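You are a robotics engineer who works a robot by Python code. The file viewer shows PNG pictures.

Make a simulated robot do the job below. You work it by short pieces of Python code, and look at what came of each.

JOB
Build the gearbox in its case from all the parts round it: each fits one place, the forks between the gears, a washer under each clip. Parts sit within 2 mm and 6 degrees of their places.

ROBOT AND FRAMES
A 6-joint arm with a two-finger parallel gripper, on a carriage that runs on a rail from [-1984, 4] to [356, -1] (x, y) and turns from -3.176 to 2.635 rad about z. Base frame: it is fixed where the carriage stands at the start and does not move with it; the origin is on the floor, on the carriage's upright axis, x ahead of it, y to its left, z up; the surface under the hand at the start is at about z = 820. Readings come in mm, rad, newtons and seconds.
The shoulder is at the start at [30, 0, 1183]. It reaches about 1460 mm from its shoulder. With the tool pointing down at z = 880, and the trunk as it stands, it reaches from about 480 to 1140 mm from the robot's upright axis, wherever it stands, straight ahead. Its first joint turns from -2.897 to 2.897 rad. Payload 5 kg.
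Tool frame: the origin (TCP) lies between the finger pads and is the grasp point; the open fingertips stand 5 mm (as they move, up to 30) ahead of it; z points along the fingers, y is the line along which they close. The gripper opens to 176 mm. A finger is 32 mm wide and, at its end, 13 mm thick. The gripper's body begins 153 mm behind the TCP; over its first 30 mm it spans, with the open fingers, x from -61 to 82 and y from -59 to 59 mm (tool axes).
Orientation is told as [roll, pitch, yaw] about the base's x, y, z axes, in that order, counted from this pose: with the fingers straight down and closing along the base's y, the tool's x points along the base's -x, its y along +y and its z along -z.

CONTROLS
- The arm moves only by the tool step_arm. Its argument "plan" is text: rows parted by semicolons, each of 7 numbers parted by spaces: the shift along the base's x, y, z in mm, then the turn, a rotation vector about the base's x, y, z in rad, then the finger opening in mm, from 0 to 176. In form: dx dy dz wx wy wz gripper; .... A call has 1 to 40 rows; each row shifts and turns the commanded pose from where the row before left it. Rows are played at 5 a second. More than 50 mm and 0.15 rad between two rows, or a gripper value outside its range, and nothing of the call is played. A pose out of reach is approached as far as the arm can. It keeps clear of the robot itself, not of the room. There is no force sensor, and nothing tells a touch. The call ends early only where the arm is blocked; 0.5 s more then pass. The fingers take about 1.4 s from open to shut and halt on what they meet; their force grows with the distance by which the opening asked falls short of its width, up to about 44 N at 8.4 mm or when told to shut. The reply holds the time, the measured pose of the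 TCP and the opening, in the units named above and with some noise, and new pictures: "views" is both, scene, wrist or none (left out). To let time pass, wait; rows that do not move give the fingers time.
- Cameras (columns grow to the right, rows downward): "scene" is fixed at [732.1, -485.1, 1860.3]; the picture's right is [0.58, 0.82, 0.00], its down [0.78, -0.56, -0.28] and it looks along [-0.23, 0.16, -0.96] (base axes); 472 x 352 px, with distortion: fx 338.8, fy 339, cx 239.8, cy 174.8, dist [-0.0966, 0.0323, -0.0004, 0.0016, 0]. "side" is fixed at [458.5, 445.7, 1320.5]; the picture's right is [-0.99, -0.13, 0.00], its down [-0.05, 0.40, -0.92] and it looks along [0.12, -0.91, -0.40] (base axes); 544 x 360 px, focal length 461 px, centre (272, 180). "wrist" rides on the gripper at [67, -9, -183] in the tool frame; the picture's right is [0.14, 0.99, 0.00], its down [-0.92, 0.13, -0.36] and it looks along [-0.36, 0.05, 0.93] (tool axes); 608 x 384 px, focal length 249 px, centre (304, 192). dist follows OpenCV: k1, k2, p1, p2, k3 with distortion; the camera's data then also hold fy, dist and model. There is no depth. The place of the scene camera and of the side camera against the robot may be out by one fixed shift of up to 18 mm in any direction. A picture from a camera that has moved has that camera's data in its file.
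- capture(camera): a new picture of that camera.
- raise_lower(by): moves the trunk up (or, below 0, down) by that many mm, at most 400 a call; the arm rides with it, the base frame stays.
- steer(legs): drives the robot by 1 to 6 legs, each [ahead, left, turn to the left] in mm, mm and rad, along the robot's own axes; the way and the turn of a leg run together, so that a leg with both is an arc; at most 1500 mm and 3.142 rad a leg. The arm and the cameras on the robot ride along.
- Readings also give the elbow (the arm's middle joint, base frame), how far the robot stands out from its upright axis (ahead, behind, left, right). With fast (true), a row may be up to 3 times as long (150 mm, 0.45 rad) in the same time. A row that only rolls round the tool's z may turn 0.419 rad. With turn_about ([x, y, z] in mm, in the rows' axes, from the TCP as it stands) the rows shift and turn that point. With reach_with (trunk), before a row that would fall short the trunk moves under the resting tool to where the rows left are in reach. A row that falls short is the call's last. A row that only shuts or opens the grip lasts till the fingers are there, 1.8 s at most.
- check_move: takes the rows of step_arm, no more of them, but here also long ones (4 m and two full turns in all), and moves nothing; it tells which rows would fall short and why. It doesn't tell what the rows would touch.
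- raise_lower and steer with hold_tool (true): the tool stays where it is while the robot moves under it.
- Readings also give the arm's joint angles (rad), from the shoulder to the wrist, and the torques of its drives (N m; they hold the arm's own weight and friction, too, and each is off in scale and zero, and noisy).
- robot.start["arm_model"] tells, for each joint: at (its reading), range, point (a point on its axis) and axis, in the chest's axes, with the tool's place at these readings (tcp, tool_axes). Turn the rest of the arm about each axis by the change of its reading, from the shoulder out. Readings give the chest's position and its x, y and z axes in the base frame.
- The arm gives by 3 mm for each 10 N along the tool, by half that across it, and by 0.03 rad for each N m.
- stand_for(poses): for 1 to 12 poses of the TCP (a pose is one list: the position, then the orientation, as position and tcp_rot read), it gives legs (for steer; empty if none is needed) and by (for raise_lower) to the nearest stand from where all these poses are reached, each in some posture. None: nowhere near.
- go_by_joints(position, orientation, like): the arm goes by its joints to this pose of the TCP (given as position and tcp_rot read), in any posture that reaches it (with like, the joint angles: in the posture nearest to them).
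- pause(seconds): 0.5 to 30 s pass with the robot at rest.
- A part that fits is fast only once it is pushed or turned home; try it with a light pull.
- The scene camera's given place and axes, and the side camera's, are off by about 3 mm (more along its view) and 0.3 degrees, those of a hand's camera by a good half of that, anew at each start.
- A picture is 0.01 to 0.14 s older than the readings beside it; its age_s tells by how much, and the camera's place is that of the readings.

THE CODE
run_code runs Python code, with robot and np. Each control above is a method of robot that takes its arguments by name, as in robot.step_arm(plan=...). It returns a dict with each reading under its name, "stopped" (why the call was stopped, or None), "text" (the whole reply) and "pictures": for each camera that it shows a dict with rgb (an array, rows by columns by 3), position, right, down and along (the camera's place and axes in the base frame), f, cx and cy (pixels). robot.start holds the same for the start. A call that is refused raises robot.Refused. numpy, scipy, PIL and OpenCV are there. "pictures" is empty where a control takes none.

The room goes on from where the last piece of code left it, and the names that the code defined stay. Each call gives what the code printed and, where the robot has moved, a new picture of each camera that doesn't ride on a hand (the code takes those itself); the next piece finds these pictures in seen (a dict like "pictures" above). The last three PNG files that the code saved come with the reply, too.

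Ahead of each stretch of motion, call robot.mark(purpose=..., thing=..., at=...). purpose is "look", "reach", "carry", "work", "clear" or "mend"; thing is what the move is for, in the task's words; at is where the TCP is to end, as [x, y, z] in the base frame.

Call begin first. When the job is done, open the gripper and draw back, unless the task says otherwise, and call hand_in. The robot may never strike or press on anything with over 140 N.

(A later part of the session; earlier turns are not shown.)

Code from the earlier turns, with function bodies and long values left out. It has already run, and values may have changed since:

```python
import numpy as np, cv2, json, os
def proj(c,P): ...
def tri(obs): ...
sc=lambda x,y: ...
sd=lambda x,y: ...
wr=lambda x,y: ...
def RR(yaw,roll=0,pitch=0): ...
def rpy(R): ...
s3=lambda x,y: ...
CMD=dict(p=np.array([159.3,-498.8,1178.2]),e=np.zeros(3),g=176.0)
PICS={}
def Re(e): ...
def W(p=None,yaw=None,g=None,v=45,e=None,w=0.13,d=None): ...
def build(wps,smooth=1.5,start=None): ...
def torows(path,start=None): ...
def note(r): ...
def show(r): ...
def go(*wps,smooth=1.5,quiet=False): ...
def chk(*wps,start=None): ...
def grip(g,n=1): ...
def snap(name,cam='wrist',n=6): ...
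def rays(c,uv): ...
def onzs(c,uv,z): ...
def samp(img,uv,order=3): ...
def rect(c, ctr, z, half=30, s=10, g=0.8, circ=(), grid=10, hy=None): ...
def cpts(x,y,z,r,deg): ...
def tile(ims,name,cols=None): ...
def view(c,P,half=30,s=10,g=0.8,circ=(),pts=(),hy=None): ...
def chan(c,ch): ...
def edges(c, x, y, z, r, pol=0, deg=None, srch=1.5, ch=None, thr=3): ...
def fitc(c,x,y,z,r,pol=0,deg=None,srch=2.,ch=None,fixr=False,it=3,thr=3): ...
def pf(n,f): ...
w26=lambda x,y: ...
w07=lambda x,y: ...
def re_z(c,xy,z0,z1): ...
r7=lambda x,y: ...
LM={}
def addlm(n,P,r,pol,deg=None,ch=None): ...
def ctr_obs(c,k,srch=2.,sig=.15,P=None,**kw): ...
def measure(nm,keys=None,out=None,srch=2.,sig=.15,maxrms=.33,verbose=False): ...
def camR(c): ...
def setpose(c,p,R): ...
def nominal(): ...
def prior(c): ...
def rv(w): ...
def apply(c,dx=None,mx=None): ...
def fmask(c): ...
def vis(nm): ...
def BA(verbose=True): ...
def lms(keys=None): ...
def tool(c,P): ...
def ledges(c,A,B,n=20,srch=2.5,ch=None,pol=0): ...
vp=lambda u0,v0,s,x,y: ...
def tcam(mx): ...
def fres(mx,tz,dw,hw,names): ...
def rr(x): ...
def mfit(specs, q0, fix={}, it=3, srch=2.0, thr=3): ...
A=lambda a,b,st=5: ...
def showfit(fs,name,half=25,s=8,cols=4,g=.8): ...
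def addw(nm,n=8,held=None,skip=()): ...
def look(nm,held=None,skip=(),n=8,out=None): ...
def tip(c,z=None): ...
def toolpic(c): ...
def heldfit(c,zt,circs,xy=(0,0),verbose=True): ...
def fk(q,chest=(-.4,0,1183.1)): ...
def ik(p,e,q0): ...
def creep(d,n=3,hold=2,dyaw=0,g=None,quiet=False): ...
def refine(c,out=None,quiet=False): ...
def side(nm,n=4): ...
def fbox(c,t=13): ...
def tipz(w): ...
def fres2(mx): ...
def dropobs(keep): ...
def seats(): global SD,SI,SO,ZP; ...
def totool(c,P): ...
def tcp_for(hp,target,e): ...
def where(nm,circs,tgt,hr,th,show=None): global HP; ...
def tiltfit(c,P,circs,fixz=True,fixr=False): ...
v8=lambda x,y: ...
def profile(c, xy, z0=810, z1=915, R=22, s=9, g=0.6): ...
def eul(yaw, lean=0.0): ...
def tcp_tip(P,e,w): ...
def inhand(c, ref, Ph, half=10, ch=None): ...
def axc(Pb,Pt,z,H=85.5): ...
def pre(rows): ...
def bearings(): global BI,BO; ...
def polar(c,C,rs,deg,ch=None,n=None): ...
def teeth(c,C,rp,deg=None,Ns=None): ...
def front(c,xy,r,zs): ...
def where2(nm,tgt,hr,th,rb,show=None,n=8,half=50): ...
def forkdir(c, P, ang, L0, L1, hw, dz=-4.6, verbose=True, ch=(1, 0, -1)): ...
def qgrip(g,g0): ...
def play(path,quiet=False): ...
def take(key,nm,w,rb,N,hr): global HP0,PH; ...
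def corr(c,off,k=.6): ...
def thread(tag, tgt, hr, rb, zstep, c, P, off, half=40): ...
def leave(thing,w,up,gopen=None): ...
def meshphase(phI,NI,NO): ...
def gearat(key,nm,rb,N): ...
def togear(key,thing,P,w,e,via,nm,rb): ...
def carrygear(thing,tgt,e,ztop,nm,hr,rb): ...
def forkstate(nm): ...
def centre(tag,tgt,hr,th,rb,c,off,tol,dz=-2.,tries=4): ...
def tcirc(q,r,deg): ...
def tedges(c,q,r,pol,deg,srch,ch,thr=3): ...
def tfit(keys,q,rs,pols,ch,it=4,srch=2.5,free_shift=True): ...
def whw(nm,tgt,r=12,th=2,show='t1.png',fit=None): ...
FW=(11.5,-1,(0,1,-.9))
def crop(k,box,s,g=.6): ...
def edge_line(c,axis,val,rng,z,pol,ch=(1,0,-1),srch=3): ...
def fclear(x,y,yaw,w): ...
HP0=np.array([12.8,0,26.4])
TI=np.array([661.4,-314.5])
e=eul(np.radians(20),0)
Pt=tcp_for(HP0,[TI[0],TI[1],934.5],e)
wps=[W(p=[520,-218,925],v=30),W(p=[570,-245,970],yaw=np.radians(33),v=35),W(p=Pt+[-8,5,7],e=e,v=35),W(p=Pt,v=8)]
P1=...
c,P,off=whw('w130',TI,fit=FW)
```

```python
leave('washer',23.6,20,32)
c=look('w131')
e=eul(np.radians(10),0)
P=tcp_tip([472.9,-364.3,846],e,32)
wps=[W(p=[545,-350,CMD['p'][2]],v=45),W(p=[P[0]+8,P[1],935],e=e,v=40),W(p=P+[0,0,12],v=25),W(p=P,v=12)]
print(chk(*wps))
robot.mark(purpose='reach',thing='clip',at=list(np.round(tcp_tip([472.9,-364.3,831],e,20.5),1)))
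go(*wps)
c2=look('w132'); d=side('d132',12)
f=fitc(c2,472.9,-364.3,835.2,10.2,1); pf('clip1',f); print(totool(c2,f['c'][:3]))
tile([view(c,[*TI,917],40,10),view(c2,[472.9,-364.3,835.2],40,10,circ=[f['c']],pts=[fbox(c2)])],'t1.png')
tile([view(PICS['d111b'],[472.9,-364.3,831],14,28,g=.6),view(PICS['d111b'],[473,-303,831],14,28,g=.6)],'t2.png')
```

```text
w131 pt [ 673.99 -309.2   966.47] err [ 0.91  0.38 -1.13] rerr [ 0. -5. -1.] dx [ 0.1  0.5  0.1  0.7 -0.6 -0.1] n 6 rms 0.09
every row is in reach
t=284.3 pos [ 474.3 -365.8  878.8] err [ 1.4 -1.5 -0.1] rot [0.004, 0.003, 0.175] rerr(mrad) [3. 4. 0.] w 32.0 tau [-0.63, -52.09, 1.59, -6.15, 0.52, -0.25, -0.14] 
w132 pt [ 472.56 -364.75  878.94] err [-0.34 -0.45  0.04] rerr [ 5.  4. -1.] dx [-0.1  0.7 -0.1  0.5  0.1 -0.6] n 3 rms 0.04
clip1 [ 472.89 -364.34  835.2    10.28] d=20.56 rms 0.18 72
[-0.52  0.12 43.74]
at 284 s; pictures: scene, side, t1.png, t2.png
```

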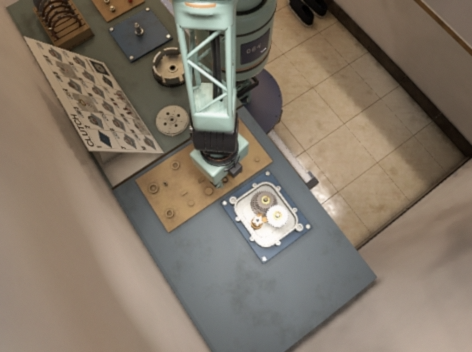

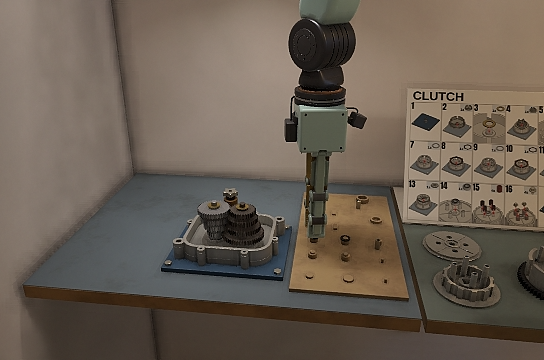

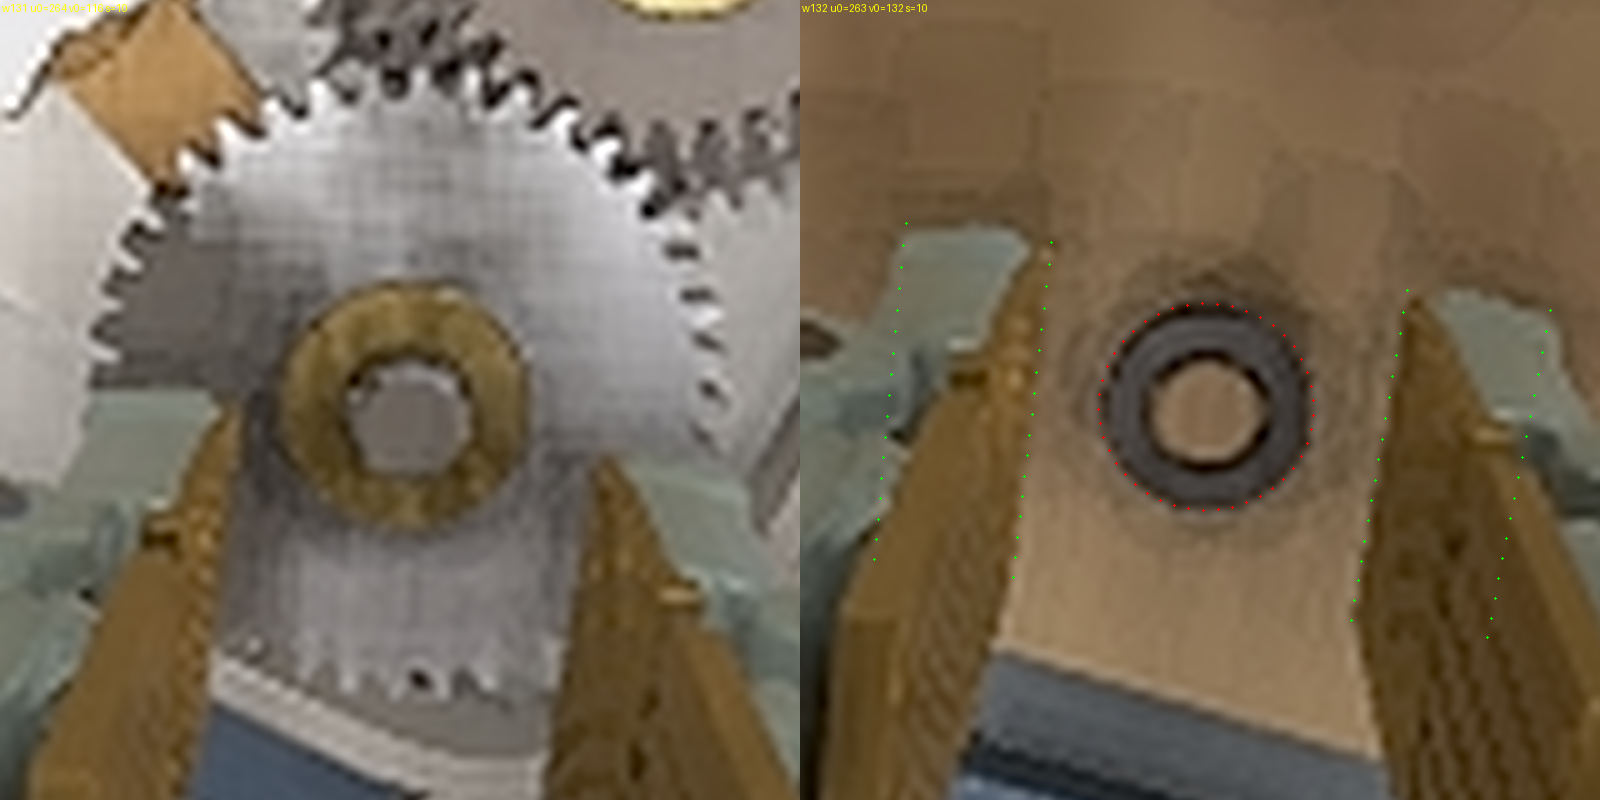

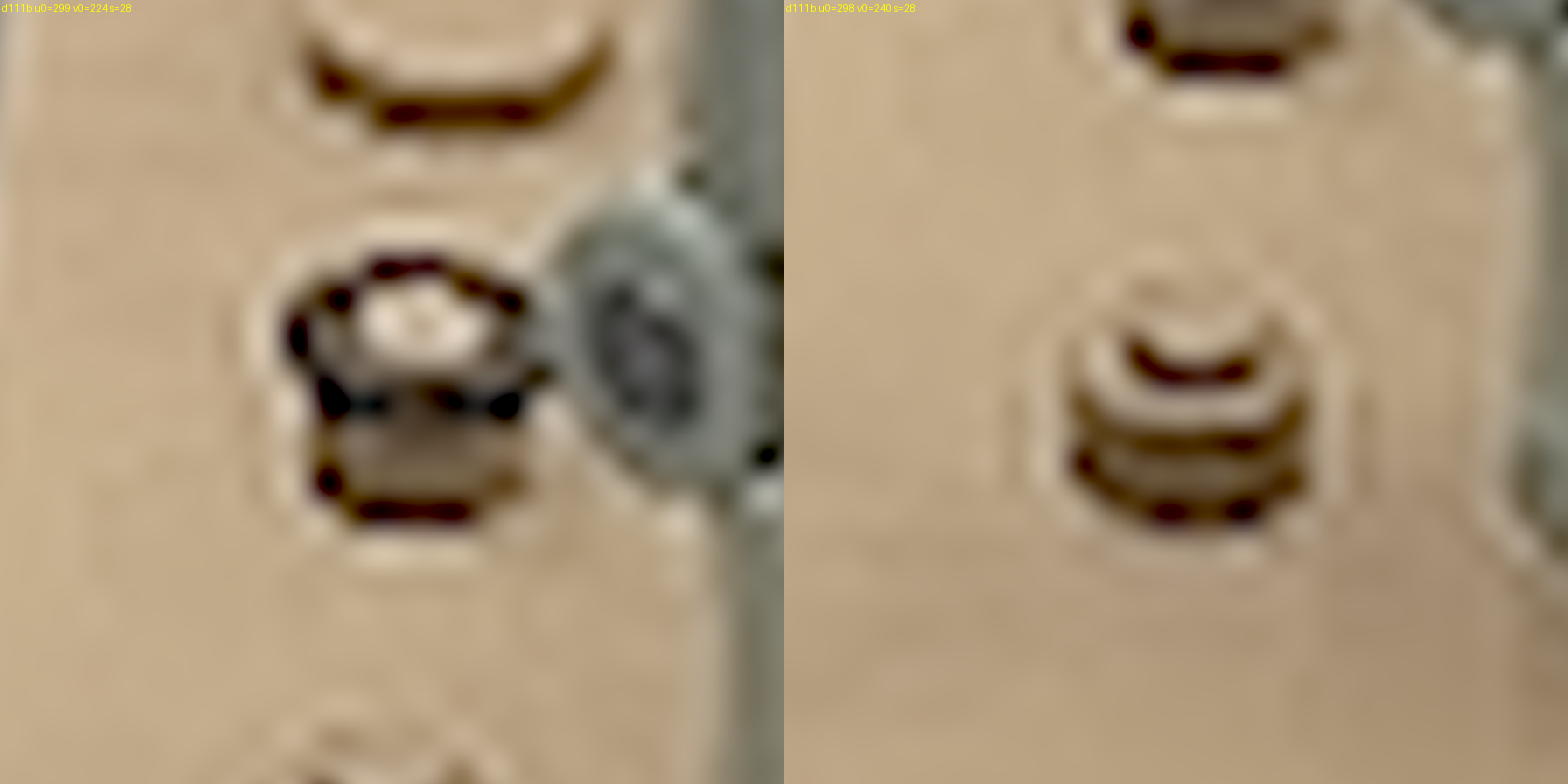

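```python
CH=(0,1,-.9)
ks=[]
for k,c in PICS.items():
    if c.get('cam')=='wrist' and 'pt' in c and list(PICS).index(k)>list(PICS).index('w102'):
        uv=proj(c,[607.4,-314.5,917])[0]
        if 10<uv[0]<598 and 10<uv[1]<300: ks.append(k)
print(ks)
tile([view(PICS[k],[607.4,-314.5,917],25,6) for k in ks],'t1.png',6)
f=mfit([(k,-1,None,CH) for k in ['w103','w128','w130','w131']],[607.4,-314.5,917,11.6]); pf('washer O',f)
f=fitc(PICS['w131'],*TI,f['c'][2],11.6,-1,ch=CH); pf('washer I',f)
# peg base and pin heights
for nm,q in (('peg1 base',[473,-303,832,8]),('peg1 pin',[473,-303,835.5,4.8])):
    try:
        f=mfit([(k,-1,None) for k in ['w6','w14','w46','w118','w120','w124']],q); pf(nm,f)
    except Exception as ex: print(ex)
tile([view(PICS[k],[472.9,-364.3,833],20,9,g=.6) for k in ['w24','w30','w33','w46','w63','w71','w116','w124']],'t2.png',4)
```

```text
['w103', 'w124', 'w125', 'w126', 'w127', 'w128', 'w129', 'w130', 'w131']
washer O [ 607.61 -314.89  917.8    11.51] d=23.03 rms 0.13 288
washer I [ 661.68 -315.    917.8    11.58] d=23.17 rms 0.27 72
peg1 base [ 472.51 -302.64  832.41    7.26] d=14.52 rms 0.62 248
peg1 pin [ 473.54 -304.25  834.13    5.29] d=10.58 rms 0.61 301
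at 284 s; pictures: t1.png, t2.png
```

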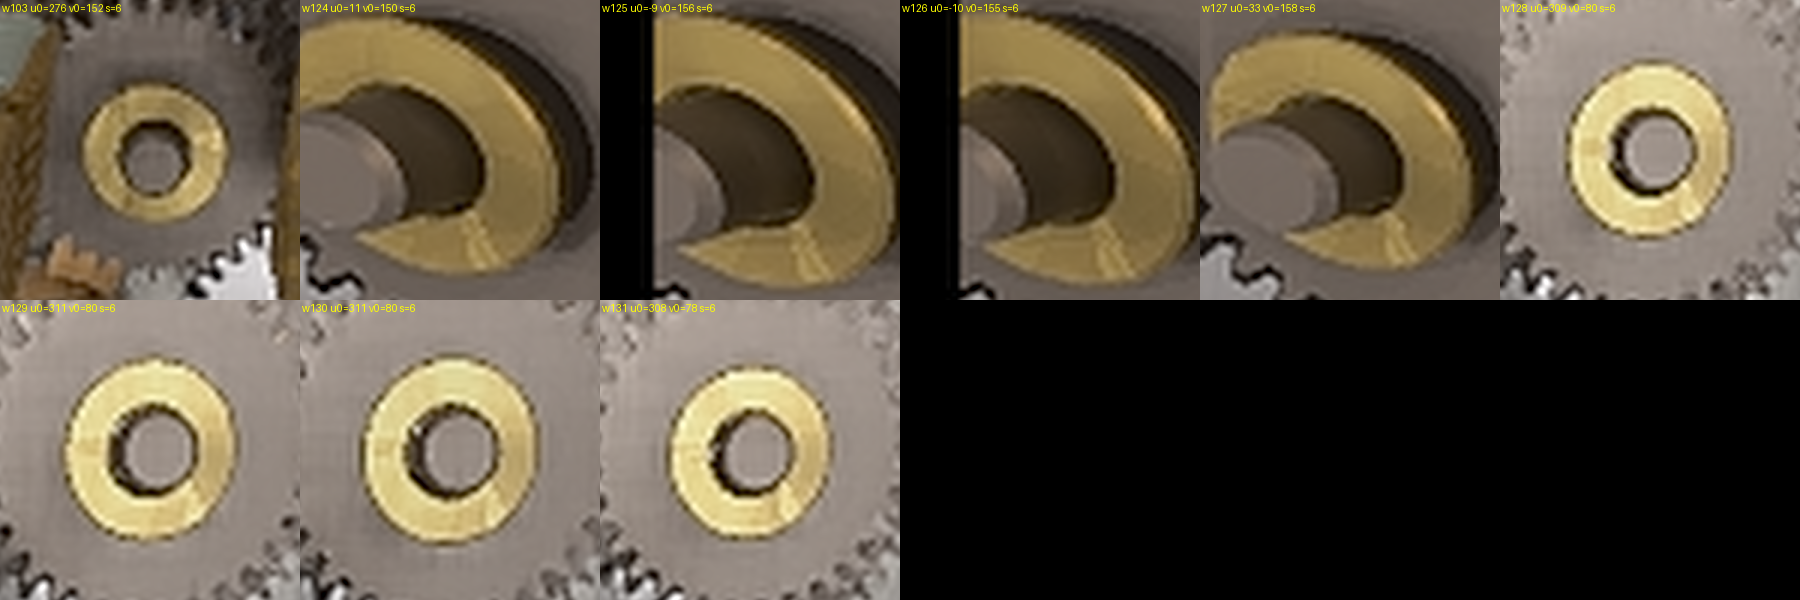

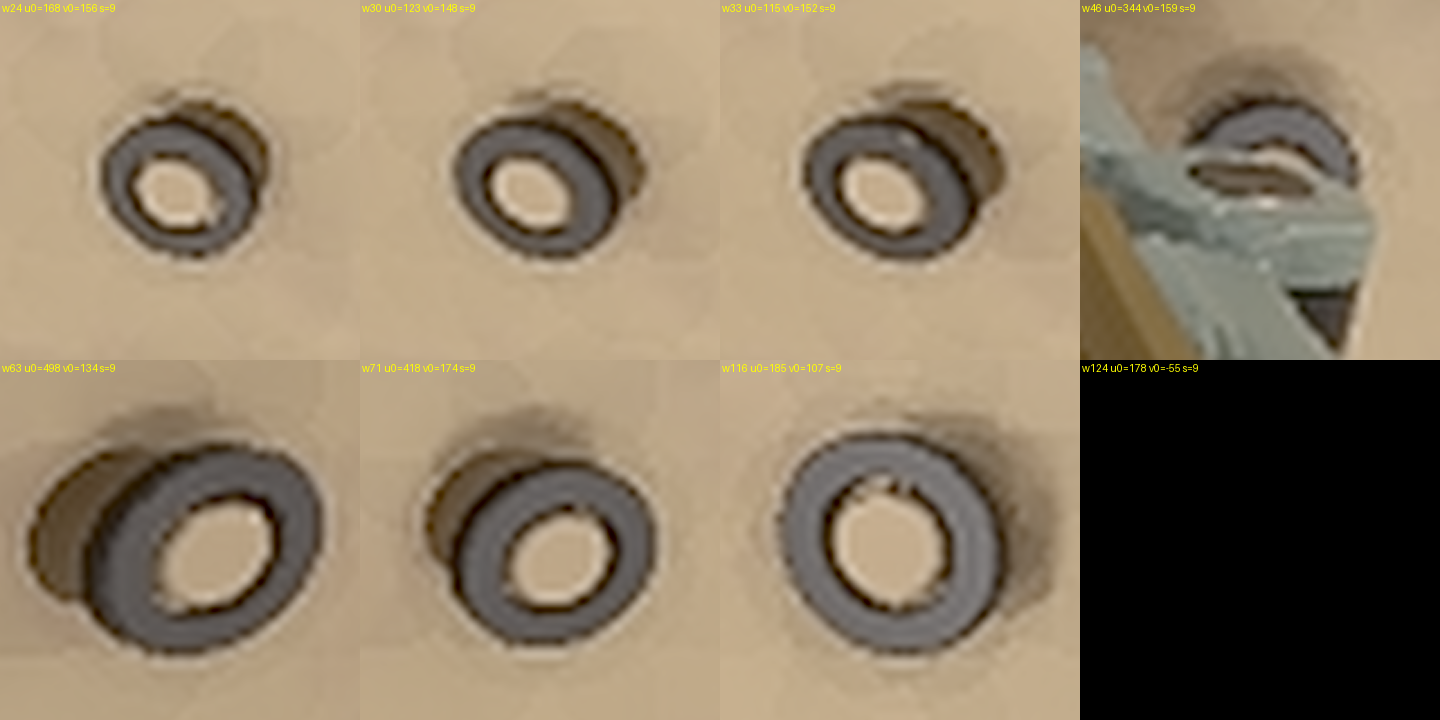

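```python
def sil(keys,ctr,z,r,near):
    S=[]
    for k in keys:
        c=PICS[k]; a=np.degrees(np.arctan2(*(c['position'][:2]-ctr)[::-1]))+(0 if near else 180)
        S.append((k,1,np.arange(a-60,a+61,4.)))
    return S
keys=['w24','w30','w33','w63','w71','w116','w132']
ft=mfit(sil(keys,np.array([472.9,-364.3]),835.2,10,False),[472.9,-364.3,835.2,10]); pf('top',ft)
fb=mfit(sil(keys,np.array([472.9,-364.3]),833,10,True),[472.9,-364.3,833,10],fix={0:ft['c'][0],1:ft['c'][1],3:ft['c'][3]},srch=1.2); pf('bottom',fb)
QC=np.array([472.9,-364.3,835.2])
HPC=np.array([0,0,tipz(20.3)+.8-4.3])
c=PICS['w132']; dl=c['Rt']@(totool(c,QC)-HPC); print(dl)
LM['clip1']['alive']=False
P1,st=pre([(dl*.3,32),(dl*.75,28),(dl,28),(dl,28)])
play(P1)
c=look('w133'); f=fitc(c,*QC,10.2,1); pf('clip1',f); print(totool(c,f['c'][:3]),'want',HPC)
view(c,QC,32,13,circ=[f['c']],pts=[fbox(c)]).save('t1.png')
```

```text
top [ 472.9  -364.3   836.04   10.07] d=20.15 rms 0.17 217
bottom [ 472.9  -364.3   833.72   10.07] d=20.15 rms 0.22 213
[  0.45   0.31 -15.16]
t=285.3 pos [ 473.3 -363.9  865.1] err [-0.05  0.09  1.36] rot [0.004, 0.003, 0.173] rerr(mrad) [ 3.  4. -2.] w 27.6 tau [1.01, -51.82, 0.95, -6.13, 0.74, -0.33, 0.02] 
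w133 pt [ 473.2  -363.65  864.75] err [-0.15  0.33  1.01] rerr [ 3.  3. -1.] dx [ 0.3  0.3  0.2 -0.2 -0.1  0.1] n 2 rms 0.02
clip1 [ 472.86 -364.37  835.2    10.25] d=20.50 rms 0.17 72
[ 0.37 -0.74 29.55] want [ 0.    0.   28.58]
at 285 s; pictures: scene, side, t1.png
```

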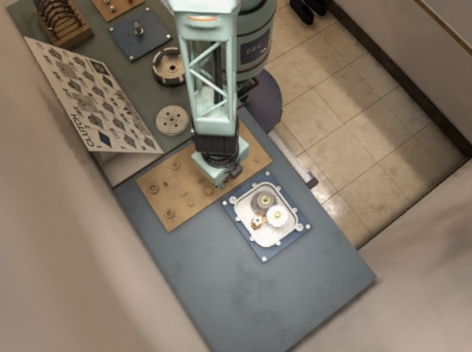

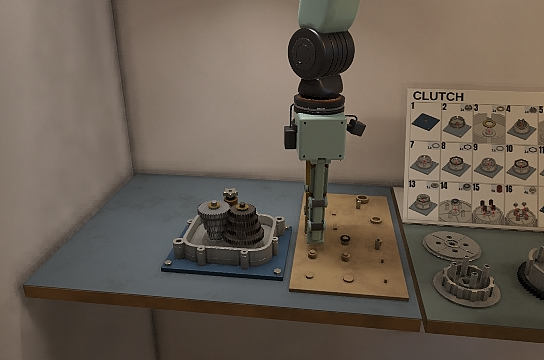

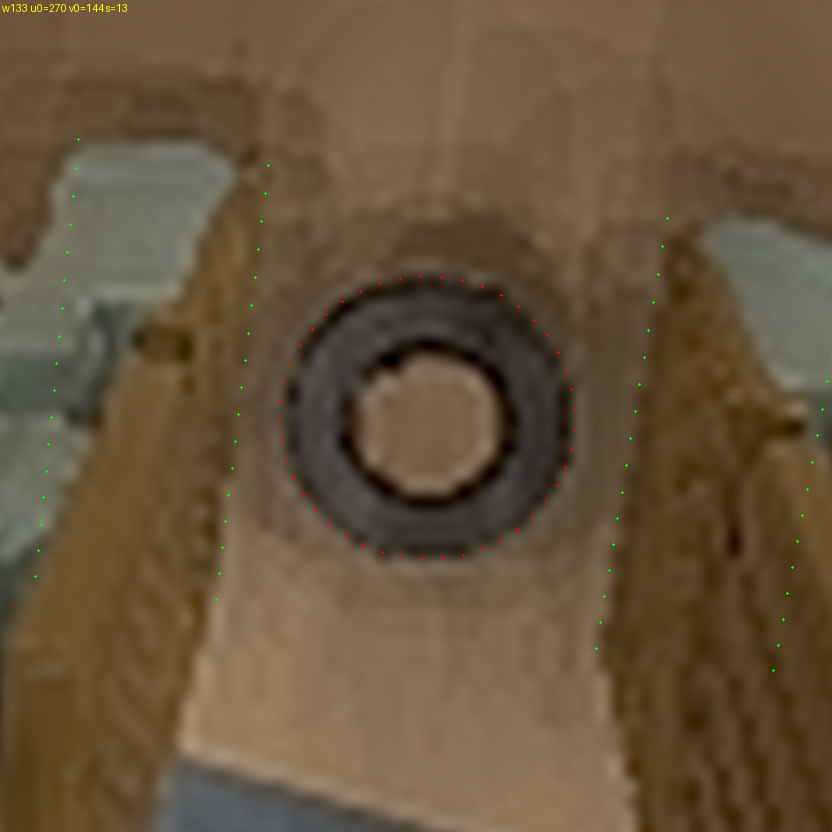

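```python
QC=np.array([472.9,-364.33,836.0])
dl=np.array([0,-.8,-.3])
P1,st=pre([(dl,24),(dl,14.5),(dl,14.5)])
play(P1)
c=look('w134'); print(totool(c,QC))
assert 19.3<c['w']<21.5
f=fitc(c,*QC,10.1,1); pf('clip1',f); HP0=totool(c,f['c'][:3]); print('HP0',HP0)
view(c,QC,32,13,circ=[f['c']],pts=[fbox(c)]).save('t1.png')
```

```text
t=286.6 pos [ 473.4 -363.6  866.3] err [0.05 1.19 2.86] rot [-0.001, -0.002, 0.173] rerr(mrad) [-1. -2. -2.] w 19.5 tau [1.58, -50.84, 2.39, -7.82, 0.44, -0.85, 0.04] 
w134 pt [ 473.78 -365.05  864.93] err [ 0.44 -0.26  1.49] rerr [ 1. -2. -2.] dx [-0.  -0.4 -1.   1.4 -0.1 -0.5] n 2 rms 0.07
[ 0.81  0.83 28.93]
clip1 [ 473.08 -365.18  836.     10.27] d=20.54 rms 0.28 71
HP0 [ 0.78 -0.04 28.93]
at 287 s; pictures: scene, side, t1.png
```

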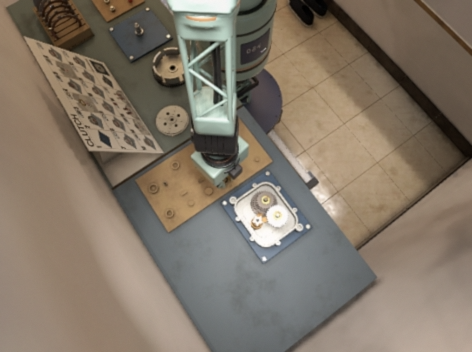

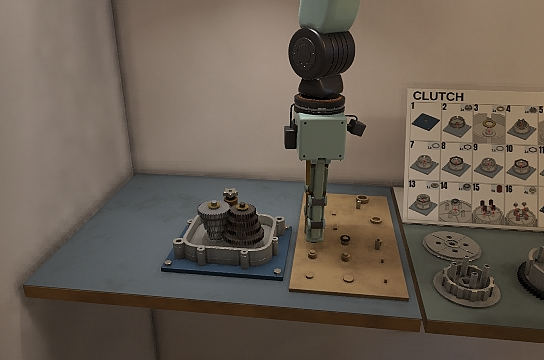

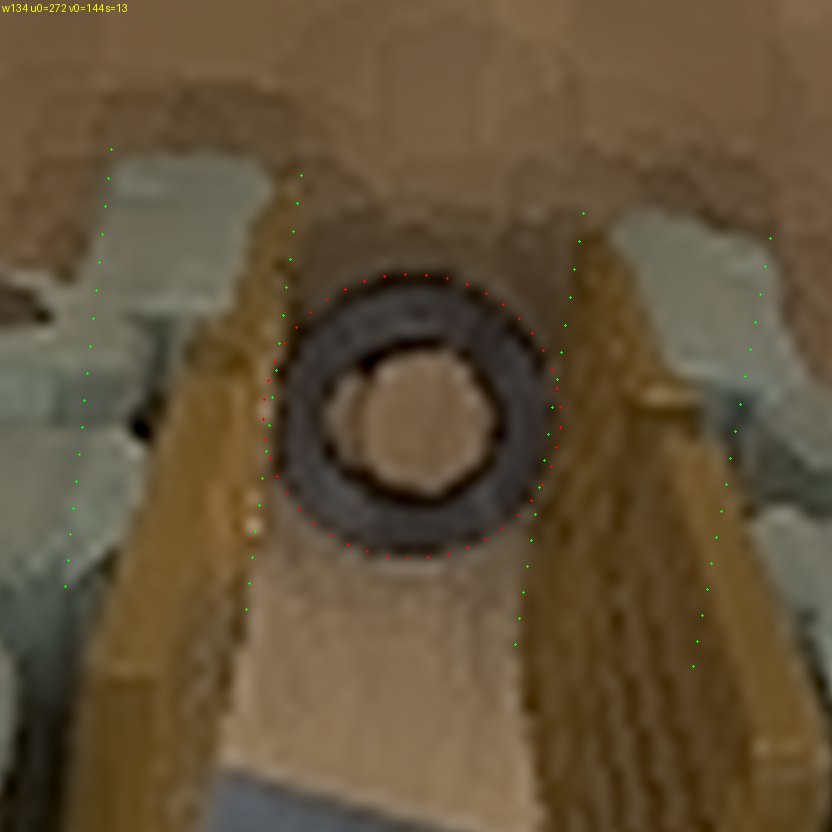

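```python
HP0=np.array([0.45,0,28.9]); TI=np.array([661.5,-314.6]); FC=(10.2,1,None)
e=eul(np.radians(10),0)
Pt=tcp_for(HP0,[TI[0],TI[1],933],e)
robot.mark(purpose='carry',thing='clip',at=list(np.round(tcp_for(HP0,[TI[0],TI[1],920],e),1)))
wps=[W(d=[0,.6,5],v=5),W(d=[0,0,20],v=20),W(p=[500,-355,950],v=40),W(p=[560,-338,970],v=45),W(p=Pt+[-8,-2,7],v=35),W(p=Pt,v=8)]
print(chk(*wps))
go(*wps)
c,P,off=whw('w135',TI,r=10.1,th=2.3,fit=FC)
```

```text
every row is in reach
t=289.1 pos [ 661.4 -314.4  962. ] err [-0.54  0.12  0.1 ] rot [-0.003, -0.002, 0.173] rerr(mrad) [-3. -2. -2.] w 19.5 tau [0.87, -56.14, 0.97, -13.39, 0.37, -0.16, 0.09] 
w135 pt [ 662.09 -313.94  961.88] err [ 0.15  0.58 -0.02] rerr [-2. -2. -1.] dx [ 0.9  0.4 -0.2 -0.6  0.5  0.2] n 7 rms 0.07
held top [ 661.7  -314.07  932.98] OFF [0.2  0.53] bottom 930.68 tips 929.87  | fit in tool [ 0.51 -0.04 28.9 ] d 19.80 rms 0.34
at 289 s; pictures: scene, side, t1.png
```

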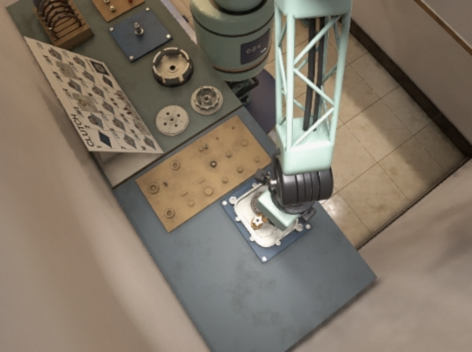

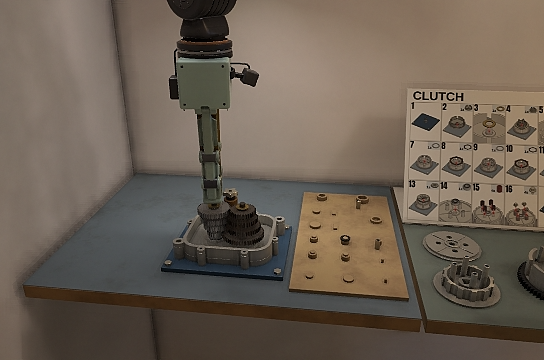

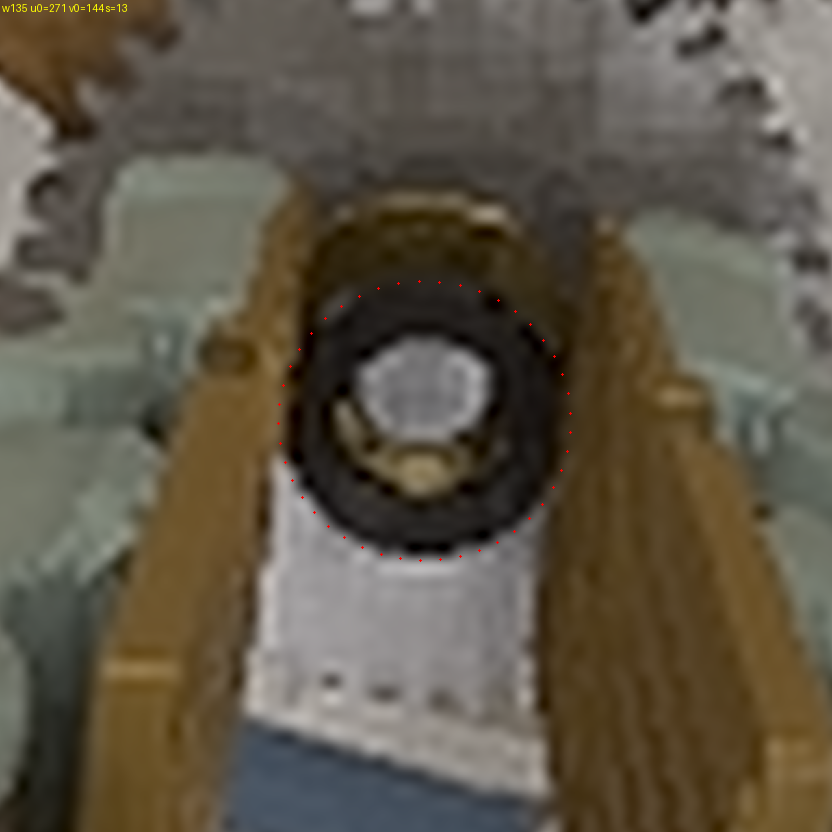

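```python
creep([-.15,-.2,-5.5],3,1)
c,P,off=whw('w136',TI,r=10.1,th=2.3,fit=FC)
for kk in ['w136']:
    pf('I tip '+kk,fitc(PICS[kk],*TI,923.5,4.6,-1,srch=1.5))
```

```text
t=290.0 pos [ 662.6 -314.3  958. ] err [0.81 0.42 1.6 ] rot [-0.001, -0.002, 0.173] rerr(mrad) [-1. -2. -2.] w 19.5 tau [-0.17, -56.61, 0.95, -12.21, 0.3, -0.41, -0.07] 
w136 pt [ 662.94 -314.89  956.55] err [ 1.14 -0.17  0.15] rerr [-0. -3. -3.] dx [ 0.3 -0.7 -0.3  0.  -0.4 -0.7] n 6 rms 0.04
held top [ 662.58 -314.97  927.65] OFF [ 1.08 -0.37] bottom 925.35 tips 924.54  | fit in tool [ 0.41 -0.05 28.9 ] d 19.72 rms 0.31
I tip w136 [ 661.96 -314.47  923.5     4.52] d=9.05 rms 0.21 72
at 290 s; pictures: scene, side, t1.png
```

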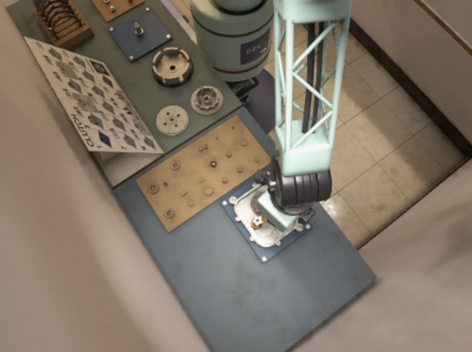

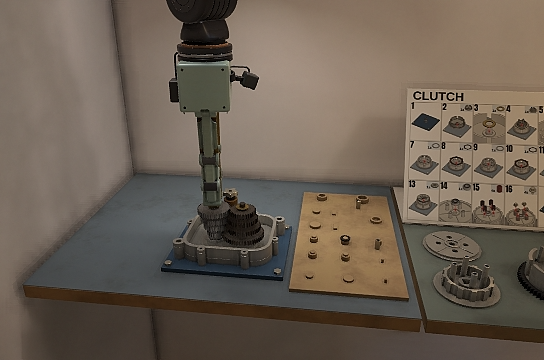

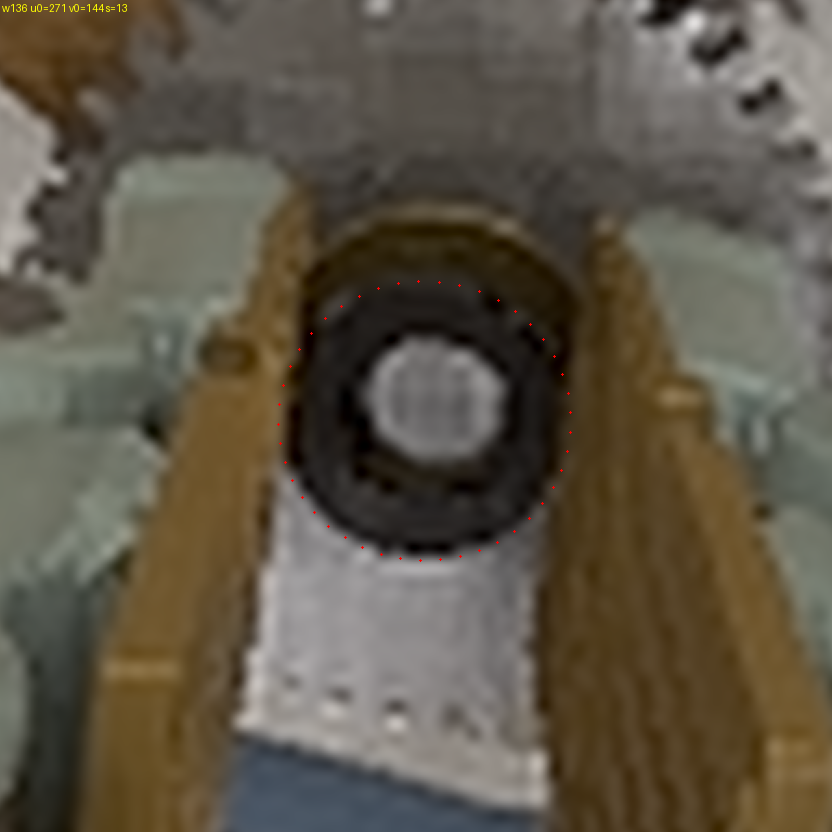

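```python
g=14.5
P1,st=pre([([-.85,.4,-.5],g),([-.9,.45,-1.3],g),([-.9,.45,-2.6],g),([-.9,.45,-4.2],g),([-.9,.45,-4.2],g)])
play(P1)
c,P,off=whw('w137',TI,r=10.1,th=2.3,fit=FC)
```

```text
t=291.0 pos [ 660.6 -315.8  951.5] err [-0.29 -1.53 -0.7 ] rot [-0.001, -0.002, 0.173] rerr(mrad) [-1. -2. -2.] w 19.5 tau [0.59, -56.08, 1.34, -13.45, 0.28, -0.35, 0.0] 
w137 pt [ 661.57 -314.79  952.11] err [ 0.68 -0.52 -0.09] rerr [ 0. -3. -2.] dx [ 0.8 -0.1  0.5  0.2 -0.6 -0. ] n 6 rms 0.06
held top [ 661.2  -314.85  923.21] OFF [-0.3  -0.25] bottom 920.91 tips 920.10  | fit in tool [ 0.42  0.01 28.9 ] d 19.83 rms 0.32
at 291 s; pictures: scene, side, t1.png
```

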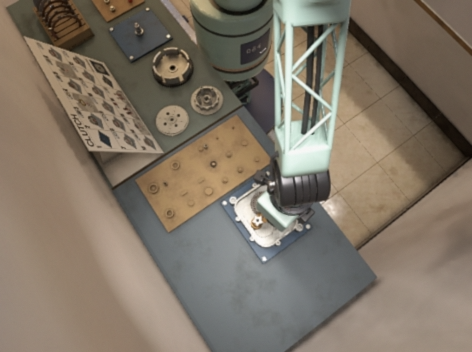

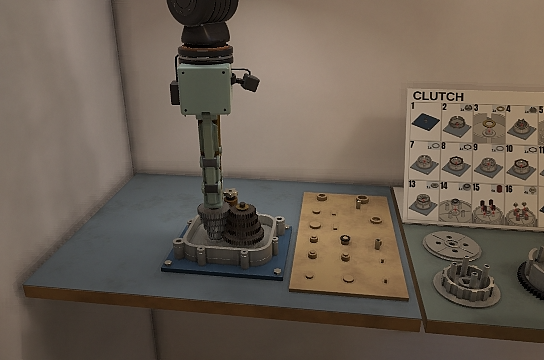

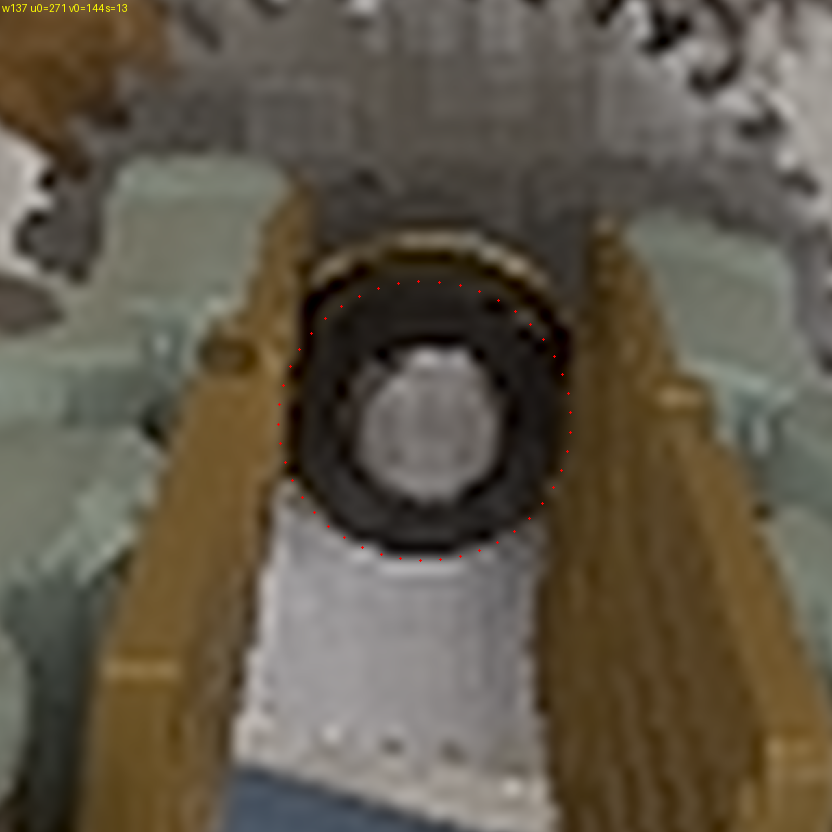

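```python
creep([.1,.15,-4],3,1)
c,P,off=whw('w138',TI,r=10.1,th=2.3,fit=FC)
```

```text
t=291.9 pos [ 662.4 -316.1  950.5] err [ 1.41 -1.98  2.3 ] rot [0.001, -0.002, 0.173] rerr(mrad) [ 1. -2. -2.] w 19.5 tau [0.24, -52.62, 1.56, -12.13, 0.17, -0.89, 0.12] 
w138 pt [ 661.96 -315.    950.2 ] err [ 0.97 -0.87  2.  ] rerr [ 2. -3. -2.] dx [ 0.1  1.5 -0.4  1.  -0.8 -1. ] n 6 rms 0.03
held top [ 661.6  -315.02  921.3 ] OFF [ 0.1  -0.42] bottom 919.00 tips 918.19  | fit in tool [ 0.   -0.01 28.9 ] d 20.12 rms 0.39
at 292 s; pictures: scene, side, t1.png
```

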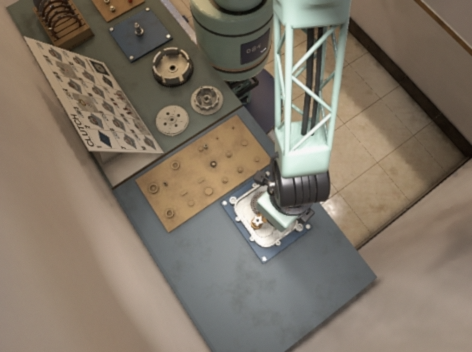

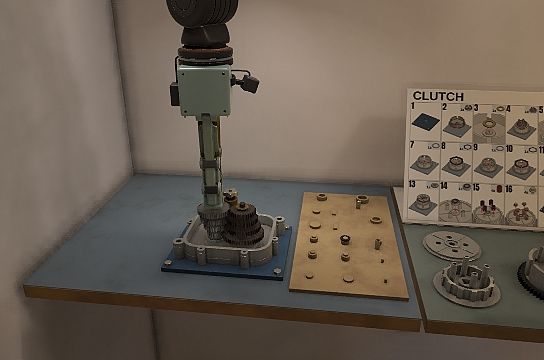

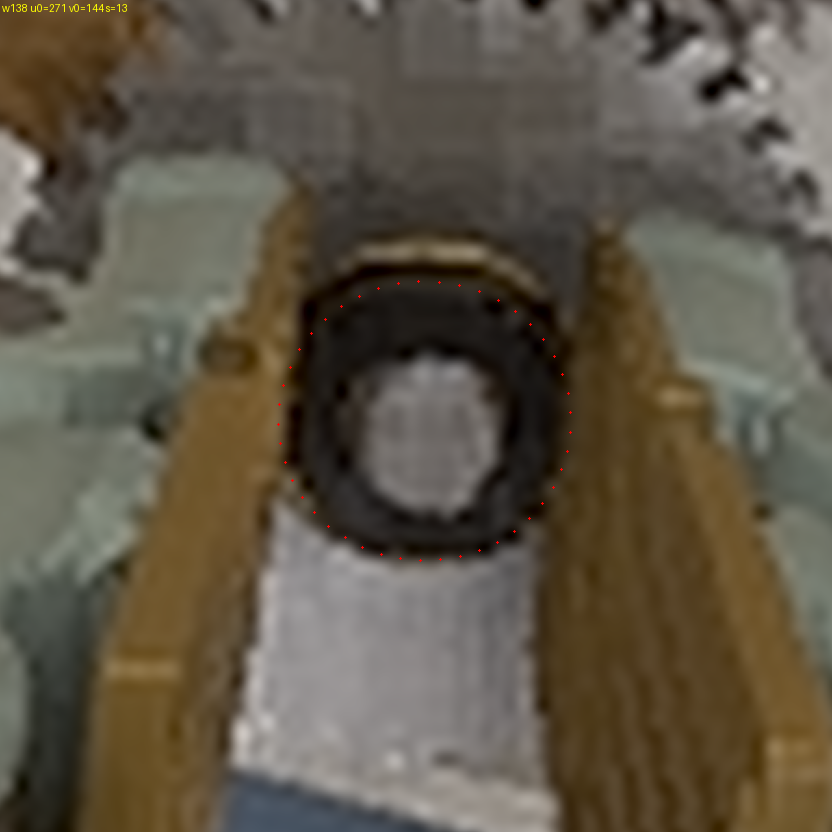

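```python
z0=CMD['p'][2]
robot.mark(purpose='work',thing='clip',at=[661.9,-314.6,952.0])
P1,st=pre([([0,.1,2.3],14.5),([0,.1,2.6],25),([-.2,.3,7],25),([-.2,.3,7.3],14),([-.2,.3,7.3],14)])
play(P1)
c=look('w139'); print('tip',tip(c)); P=np.r_[TI,920]
a=view(c,P,28,14,circ=[(*TI,923.5,4.6)],pts=[fbox(c)])
assert np.hypot(*(tip(c)[:2]-TI))<1.6 and 13<c['w']<14.6
dz=943.5-CMD['p'][2]
P1,st=pre([([0,0,dz*s],14) for s in (.2,.45,.7,.9,1,1,1)])
play(P1)
c=look('w140'); print('tip',tip(c))
tile([a,view(c,P,28,14,circ=[(*TI,923.5,4.6)],pts=[fbox(c)])],'t1.png')
```

```text
t=293.4 pos [ 662.1 -313.4  955.2] err [ 1.31  0.42 -0.3 ] rot [-0.001, -0.002, 0.173] rerr(mrad) [-1. -2. -2.] w 14.0 tau [0.63, -55.34, 0.81, -12.89, 0.36, -0.35, -0.17] 
w139 pt [ 662.22 -313.22  955.8 ] err [1.43 0.6  0.3 ] rerr [ 0. -2. -2.] dx [ 0.1  0.2  0.4  0.5  0.1 -0.2] n 7 rms 0.06
tip [ 662.28 -313.21  924.32]
t=294.9 pos [ 661.  -314.6  954.3] err [ 0.21 -0.78 10.8 ] rot [-0.001, -0.002, 0.173] rerr(mrad) [-1. -2. -2.] w 14.5 tau [0.72, -38.09, -0.35, -8.43, 0.14, -0.69, 0.08] 
w140 pt [ 662.05 -313.86  953.25] err [ 1.26 -0.04  9.75] rerr [ 0. -3. -2.] dx [ 0.9  0.9 -0.3  1.4 -1.4 -0.4] n 7 rms 0.09
tip [ 662.15 -313.86  921.72]
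at 295 s; pictures: scene, side, t1.png
```

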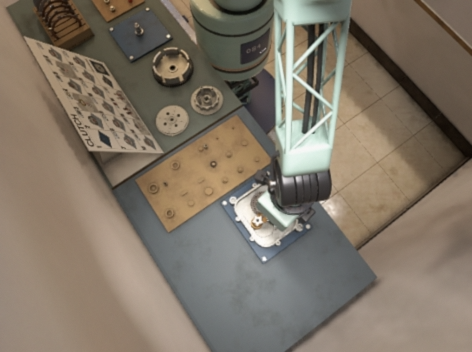

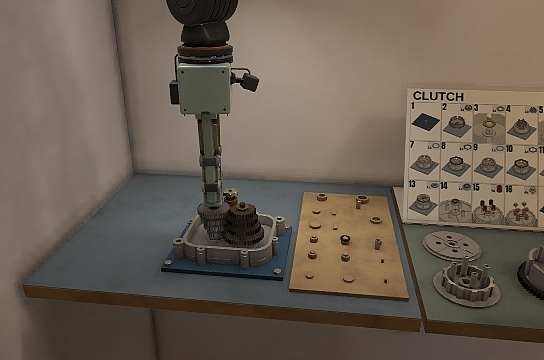

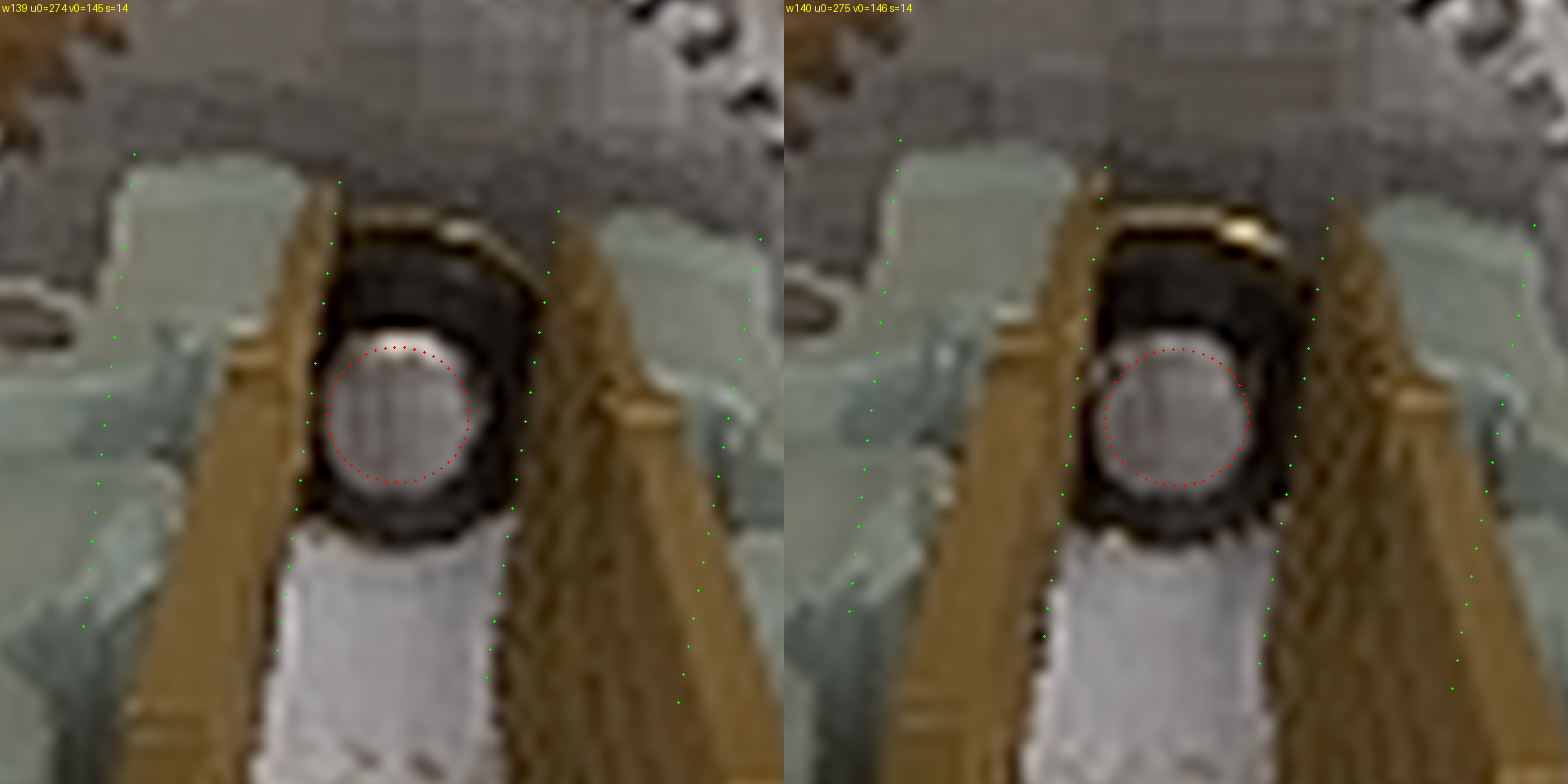

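```python
P1,st=pre([([0,0,-7*s],14) for s in (.35,.7,1,1)])
play(P1)
c=look('w141'); print('tip',tip(c)); P=np.r_[TI,920]
tile([view(PICS[k],P,22,16,g=.5,circ=[(*TI,923.5,4.6)]) for k in ('w139','w140','w141')],'t1.png')
```

```text
t=295.8 pos [ 661.1 -314.8  954.1] err [ 0.31 -0.98 17.6 ] rot [-0.001, -0.002, 0.173] rerr(mrad) [-1. -2. -2.] w 14.7 tau [0.88, -27.74, 1.74, -3.71, 0.23, -1.7, 0.1] 
w141 pt [ 662.24 -313.98  953.13] err [ 1.45 -0.16 16.63] rerr [ 1. -3. -2.] dx [ 1.   1.  -0.3  1.8 -1.2 -0.3] n 7 rms 0.07
tip [ 662.33 -313.95  921.58]
at 296 s; pictures: scene, side
```

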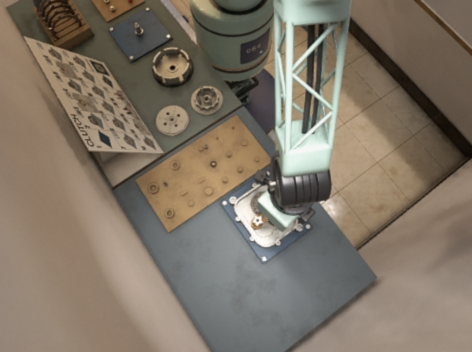

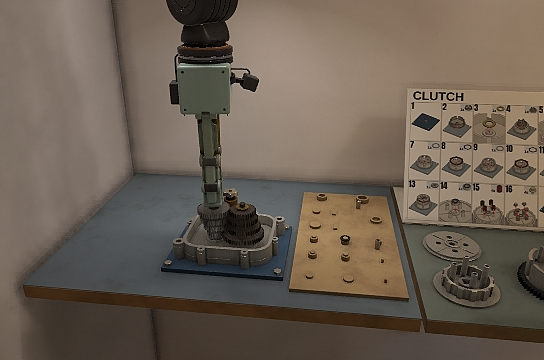

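```python
robot.mark(purpose='work',thing='clip',at=[661.9,-314.6,951.0])
def zrows(L,xy=(0,0)): return pre([([xy[0],xy[1],z-CMD['p'][2]],g) for z,g in L])[0]
play(zrows([(945,14),(951,14),(954.2,14),(954.3,25),(952,25),(949.6,25),(949.6,25),(949.6,15),(949.6,15)],(-.3,-.3)))
c=look('w142'); print('tip',tip(c),'w',c['w'])
if c['w']>18.5:
    play(zrows([(951,15),(952.5,15),(953.8,15),(953.8,15)]))
    c2=look('w143'); print('tip',tip(c2),'w',c2['w'])
P=np.r_[TI,920]
tile([view(PICS[k],P,22,16,g=.5,circ=[(*TI,923.5,4.6)]) for k in list(PICS)[-3:]],'t2.png')
```

```text
t=298.4 pos [ 661.6 -314.9  950.9] err [ 1.11 -0.78  1.3 ] rot [0.001, -0.002, 0.173] rerr(mrad) [ 1. -2. -2.] w 19.7 tau [-1.92, -54.03, 1.75, -11.54, 0.48, -0.12, 0.05] 
w142 pt [ 660.87 -314.67  949.95] err [ 0.38 -0.55  0.35] rerr [ 2. -2. -2.] dx [-0.2  0.3 -1.1  0.6 -0.2 -0.8] n 6 rms 0.04
tip [ 660.93 -314.62  917.92] w 19.7
t=299.4 pos [ 660.8 -315.1  954.7] err [ 0.31 -0.98  0.9 ] rot [0.001, -0.002, 0.173] rerr(mrad) [ 1. -2. -2.] w 19.7 tau [0.57, -55.78, 1.67, -12.8, 0.27, -0.36, 0.14] 
w143 pt [ 660.98 -314.67  953.61] err [ 0.49 -0.54 -0.19] rerr [ 2. -1. -2.] dx [-0.1  0.7 -0.4  0.1  0.  -0.8] n 7 rms 0.09
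tip [ 661.01 -314.6   921.58] w 19.7
at 299 s; pictures: scene, side
```

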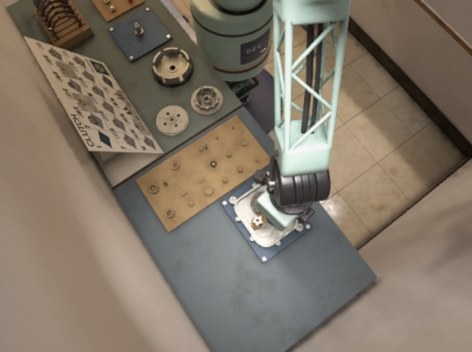

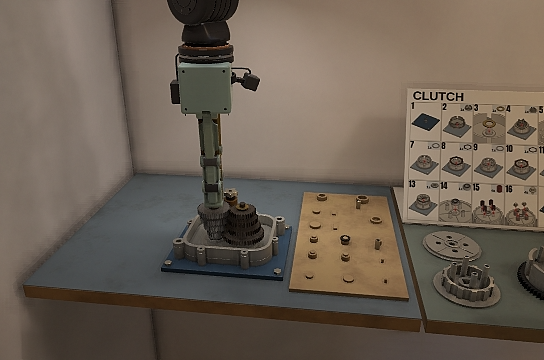

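```python
import time
P=np.r_[TI,920]
d=side('d143',16)
tile([view(PICS[k],P,30,9,g=.5,circ=[(*TI,923.5,4.6),(*TI,917.8,12)]) for k in ['w137','w138','w141','w142','w143','w139']],'u1.png',3)
tile([view(PICS[k],[650,-315,900],32,12,g=.6) for k in ['d132','d143']],'u2.png')
time.sleep(.3); print('ok')
```

```text
ok
at 299 s; pictures: u1.png, u2.png
```

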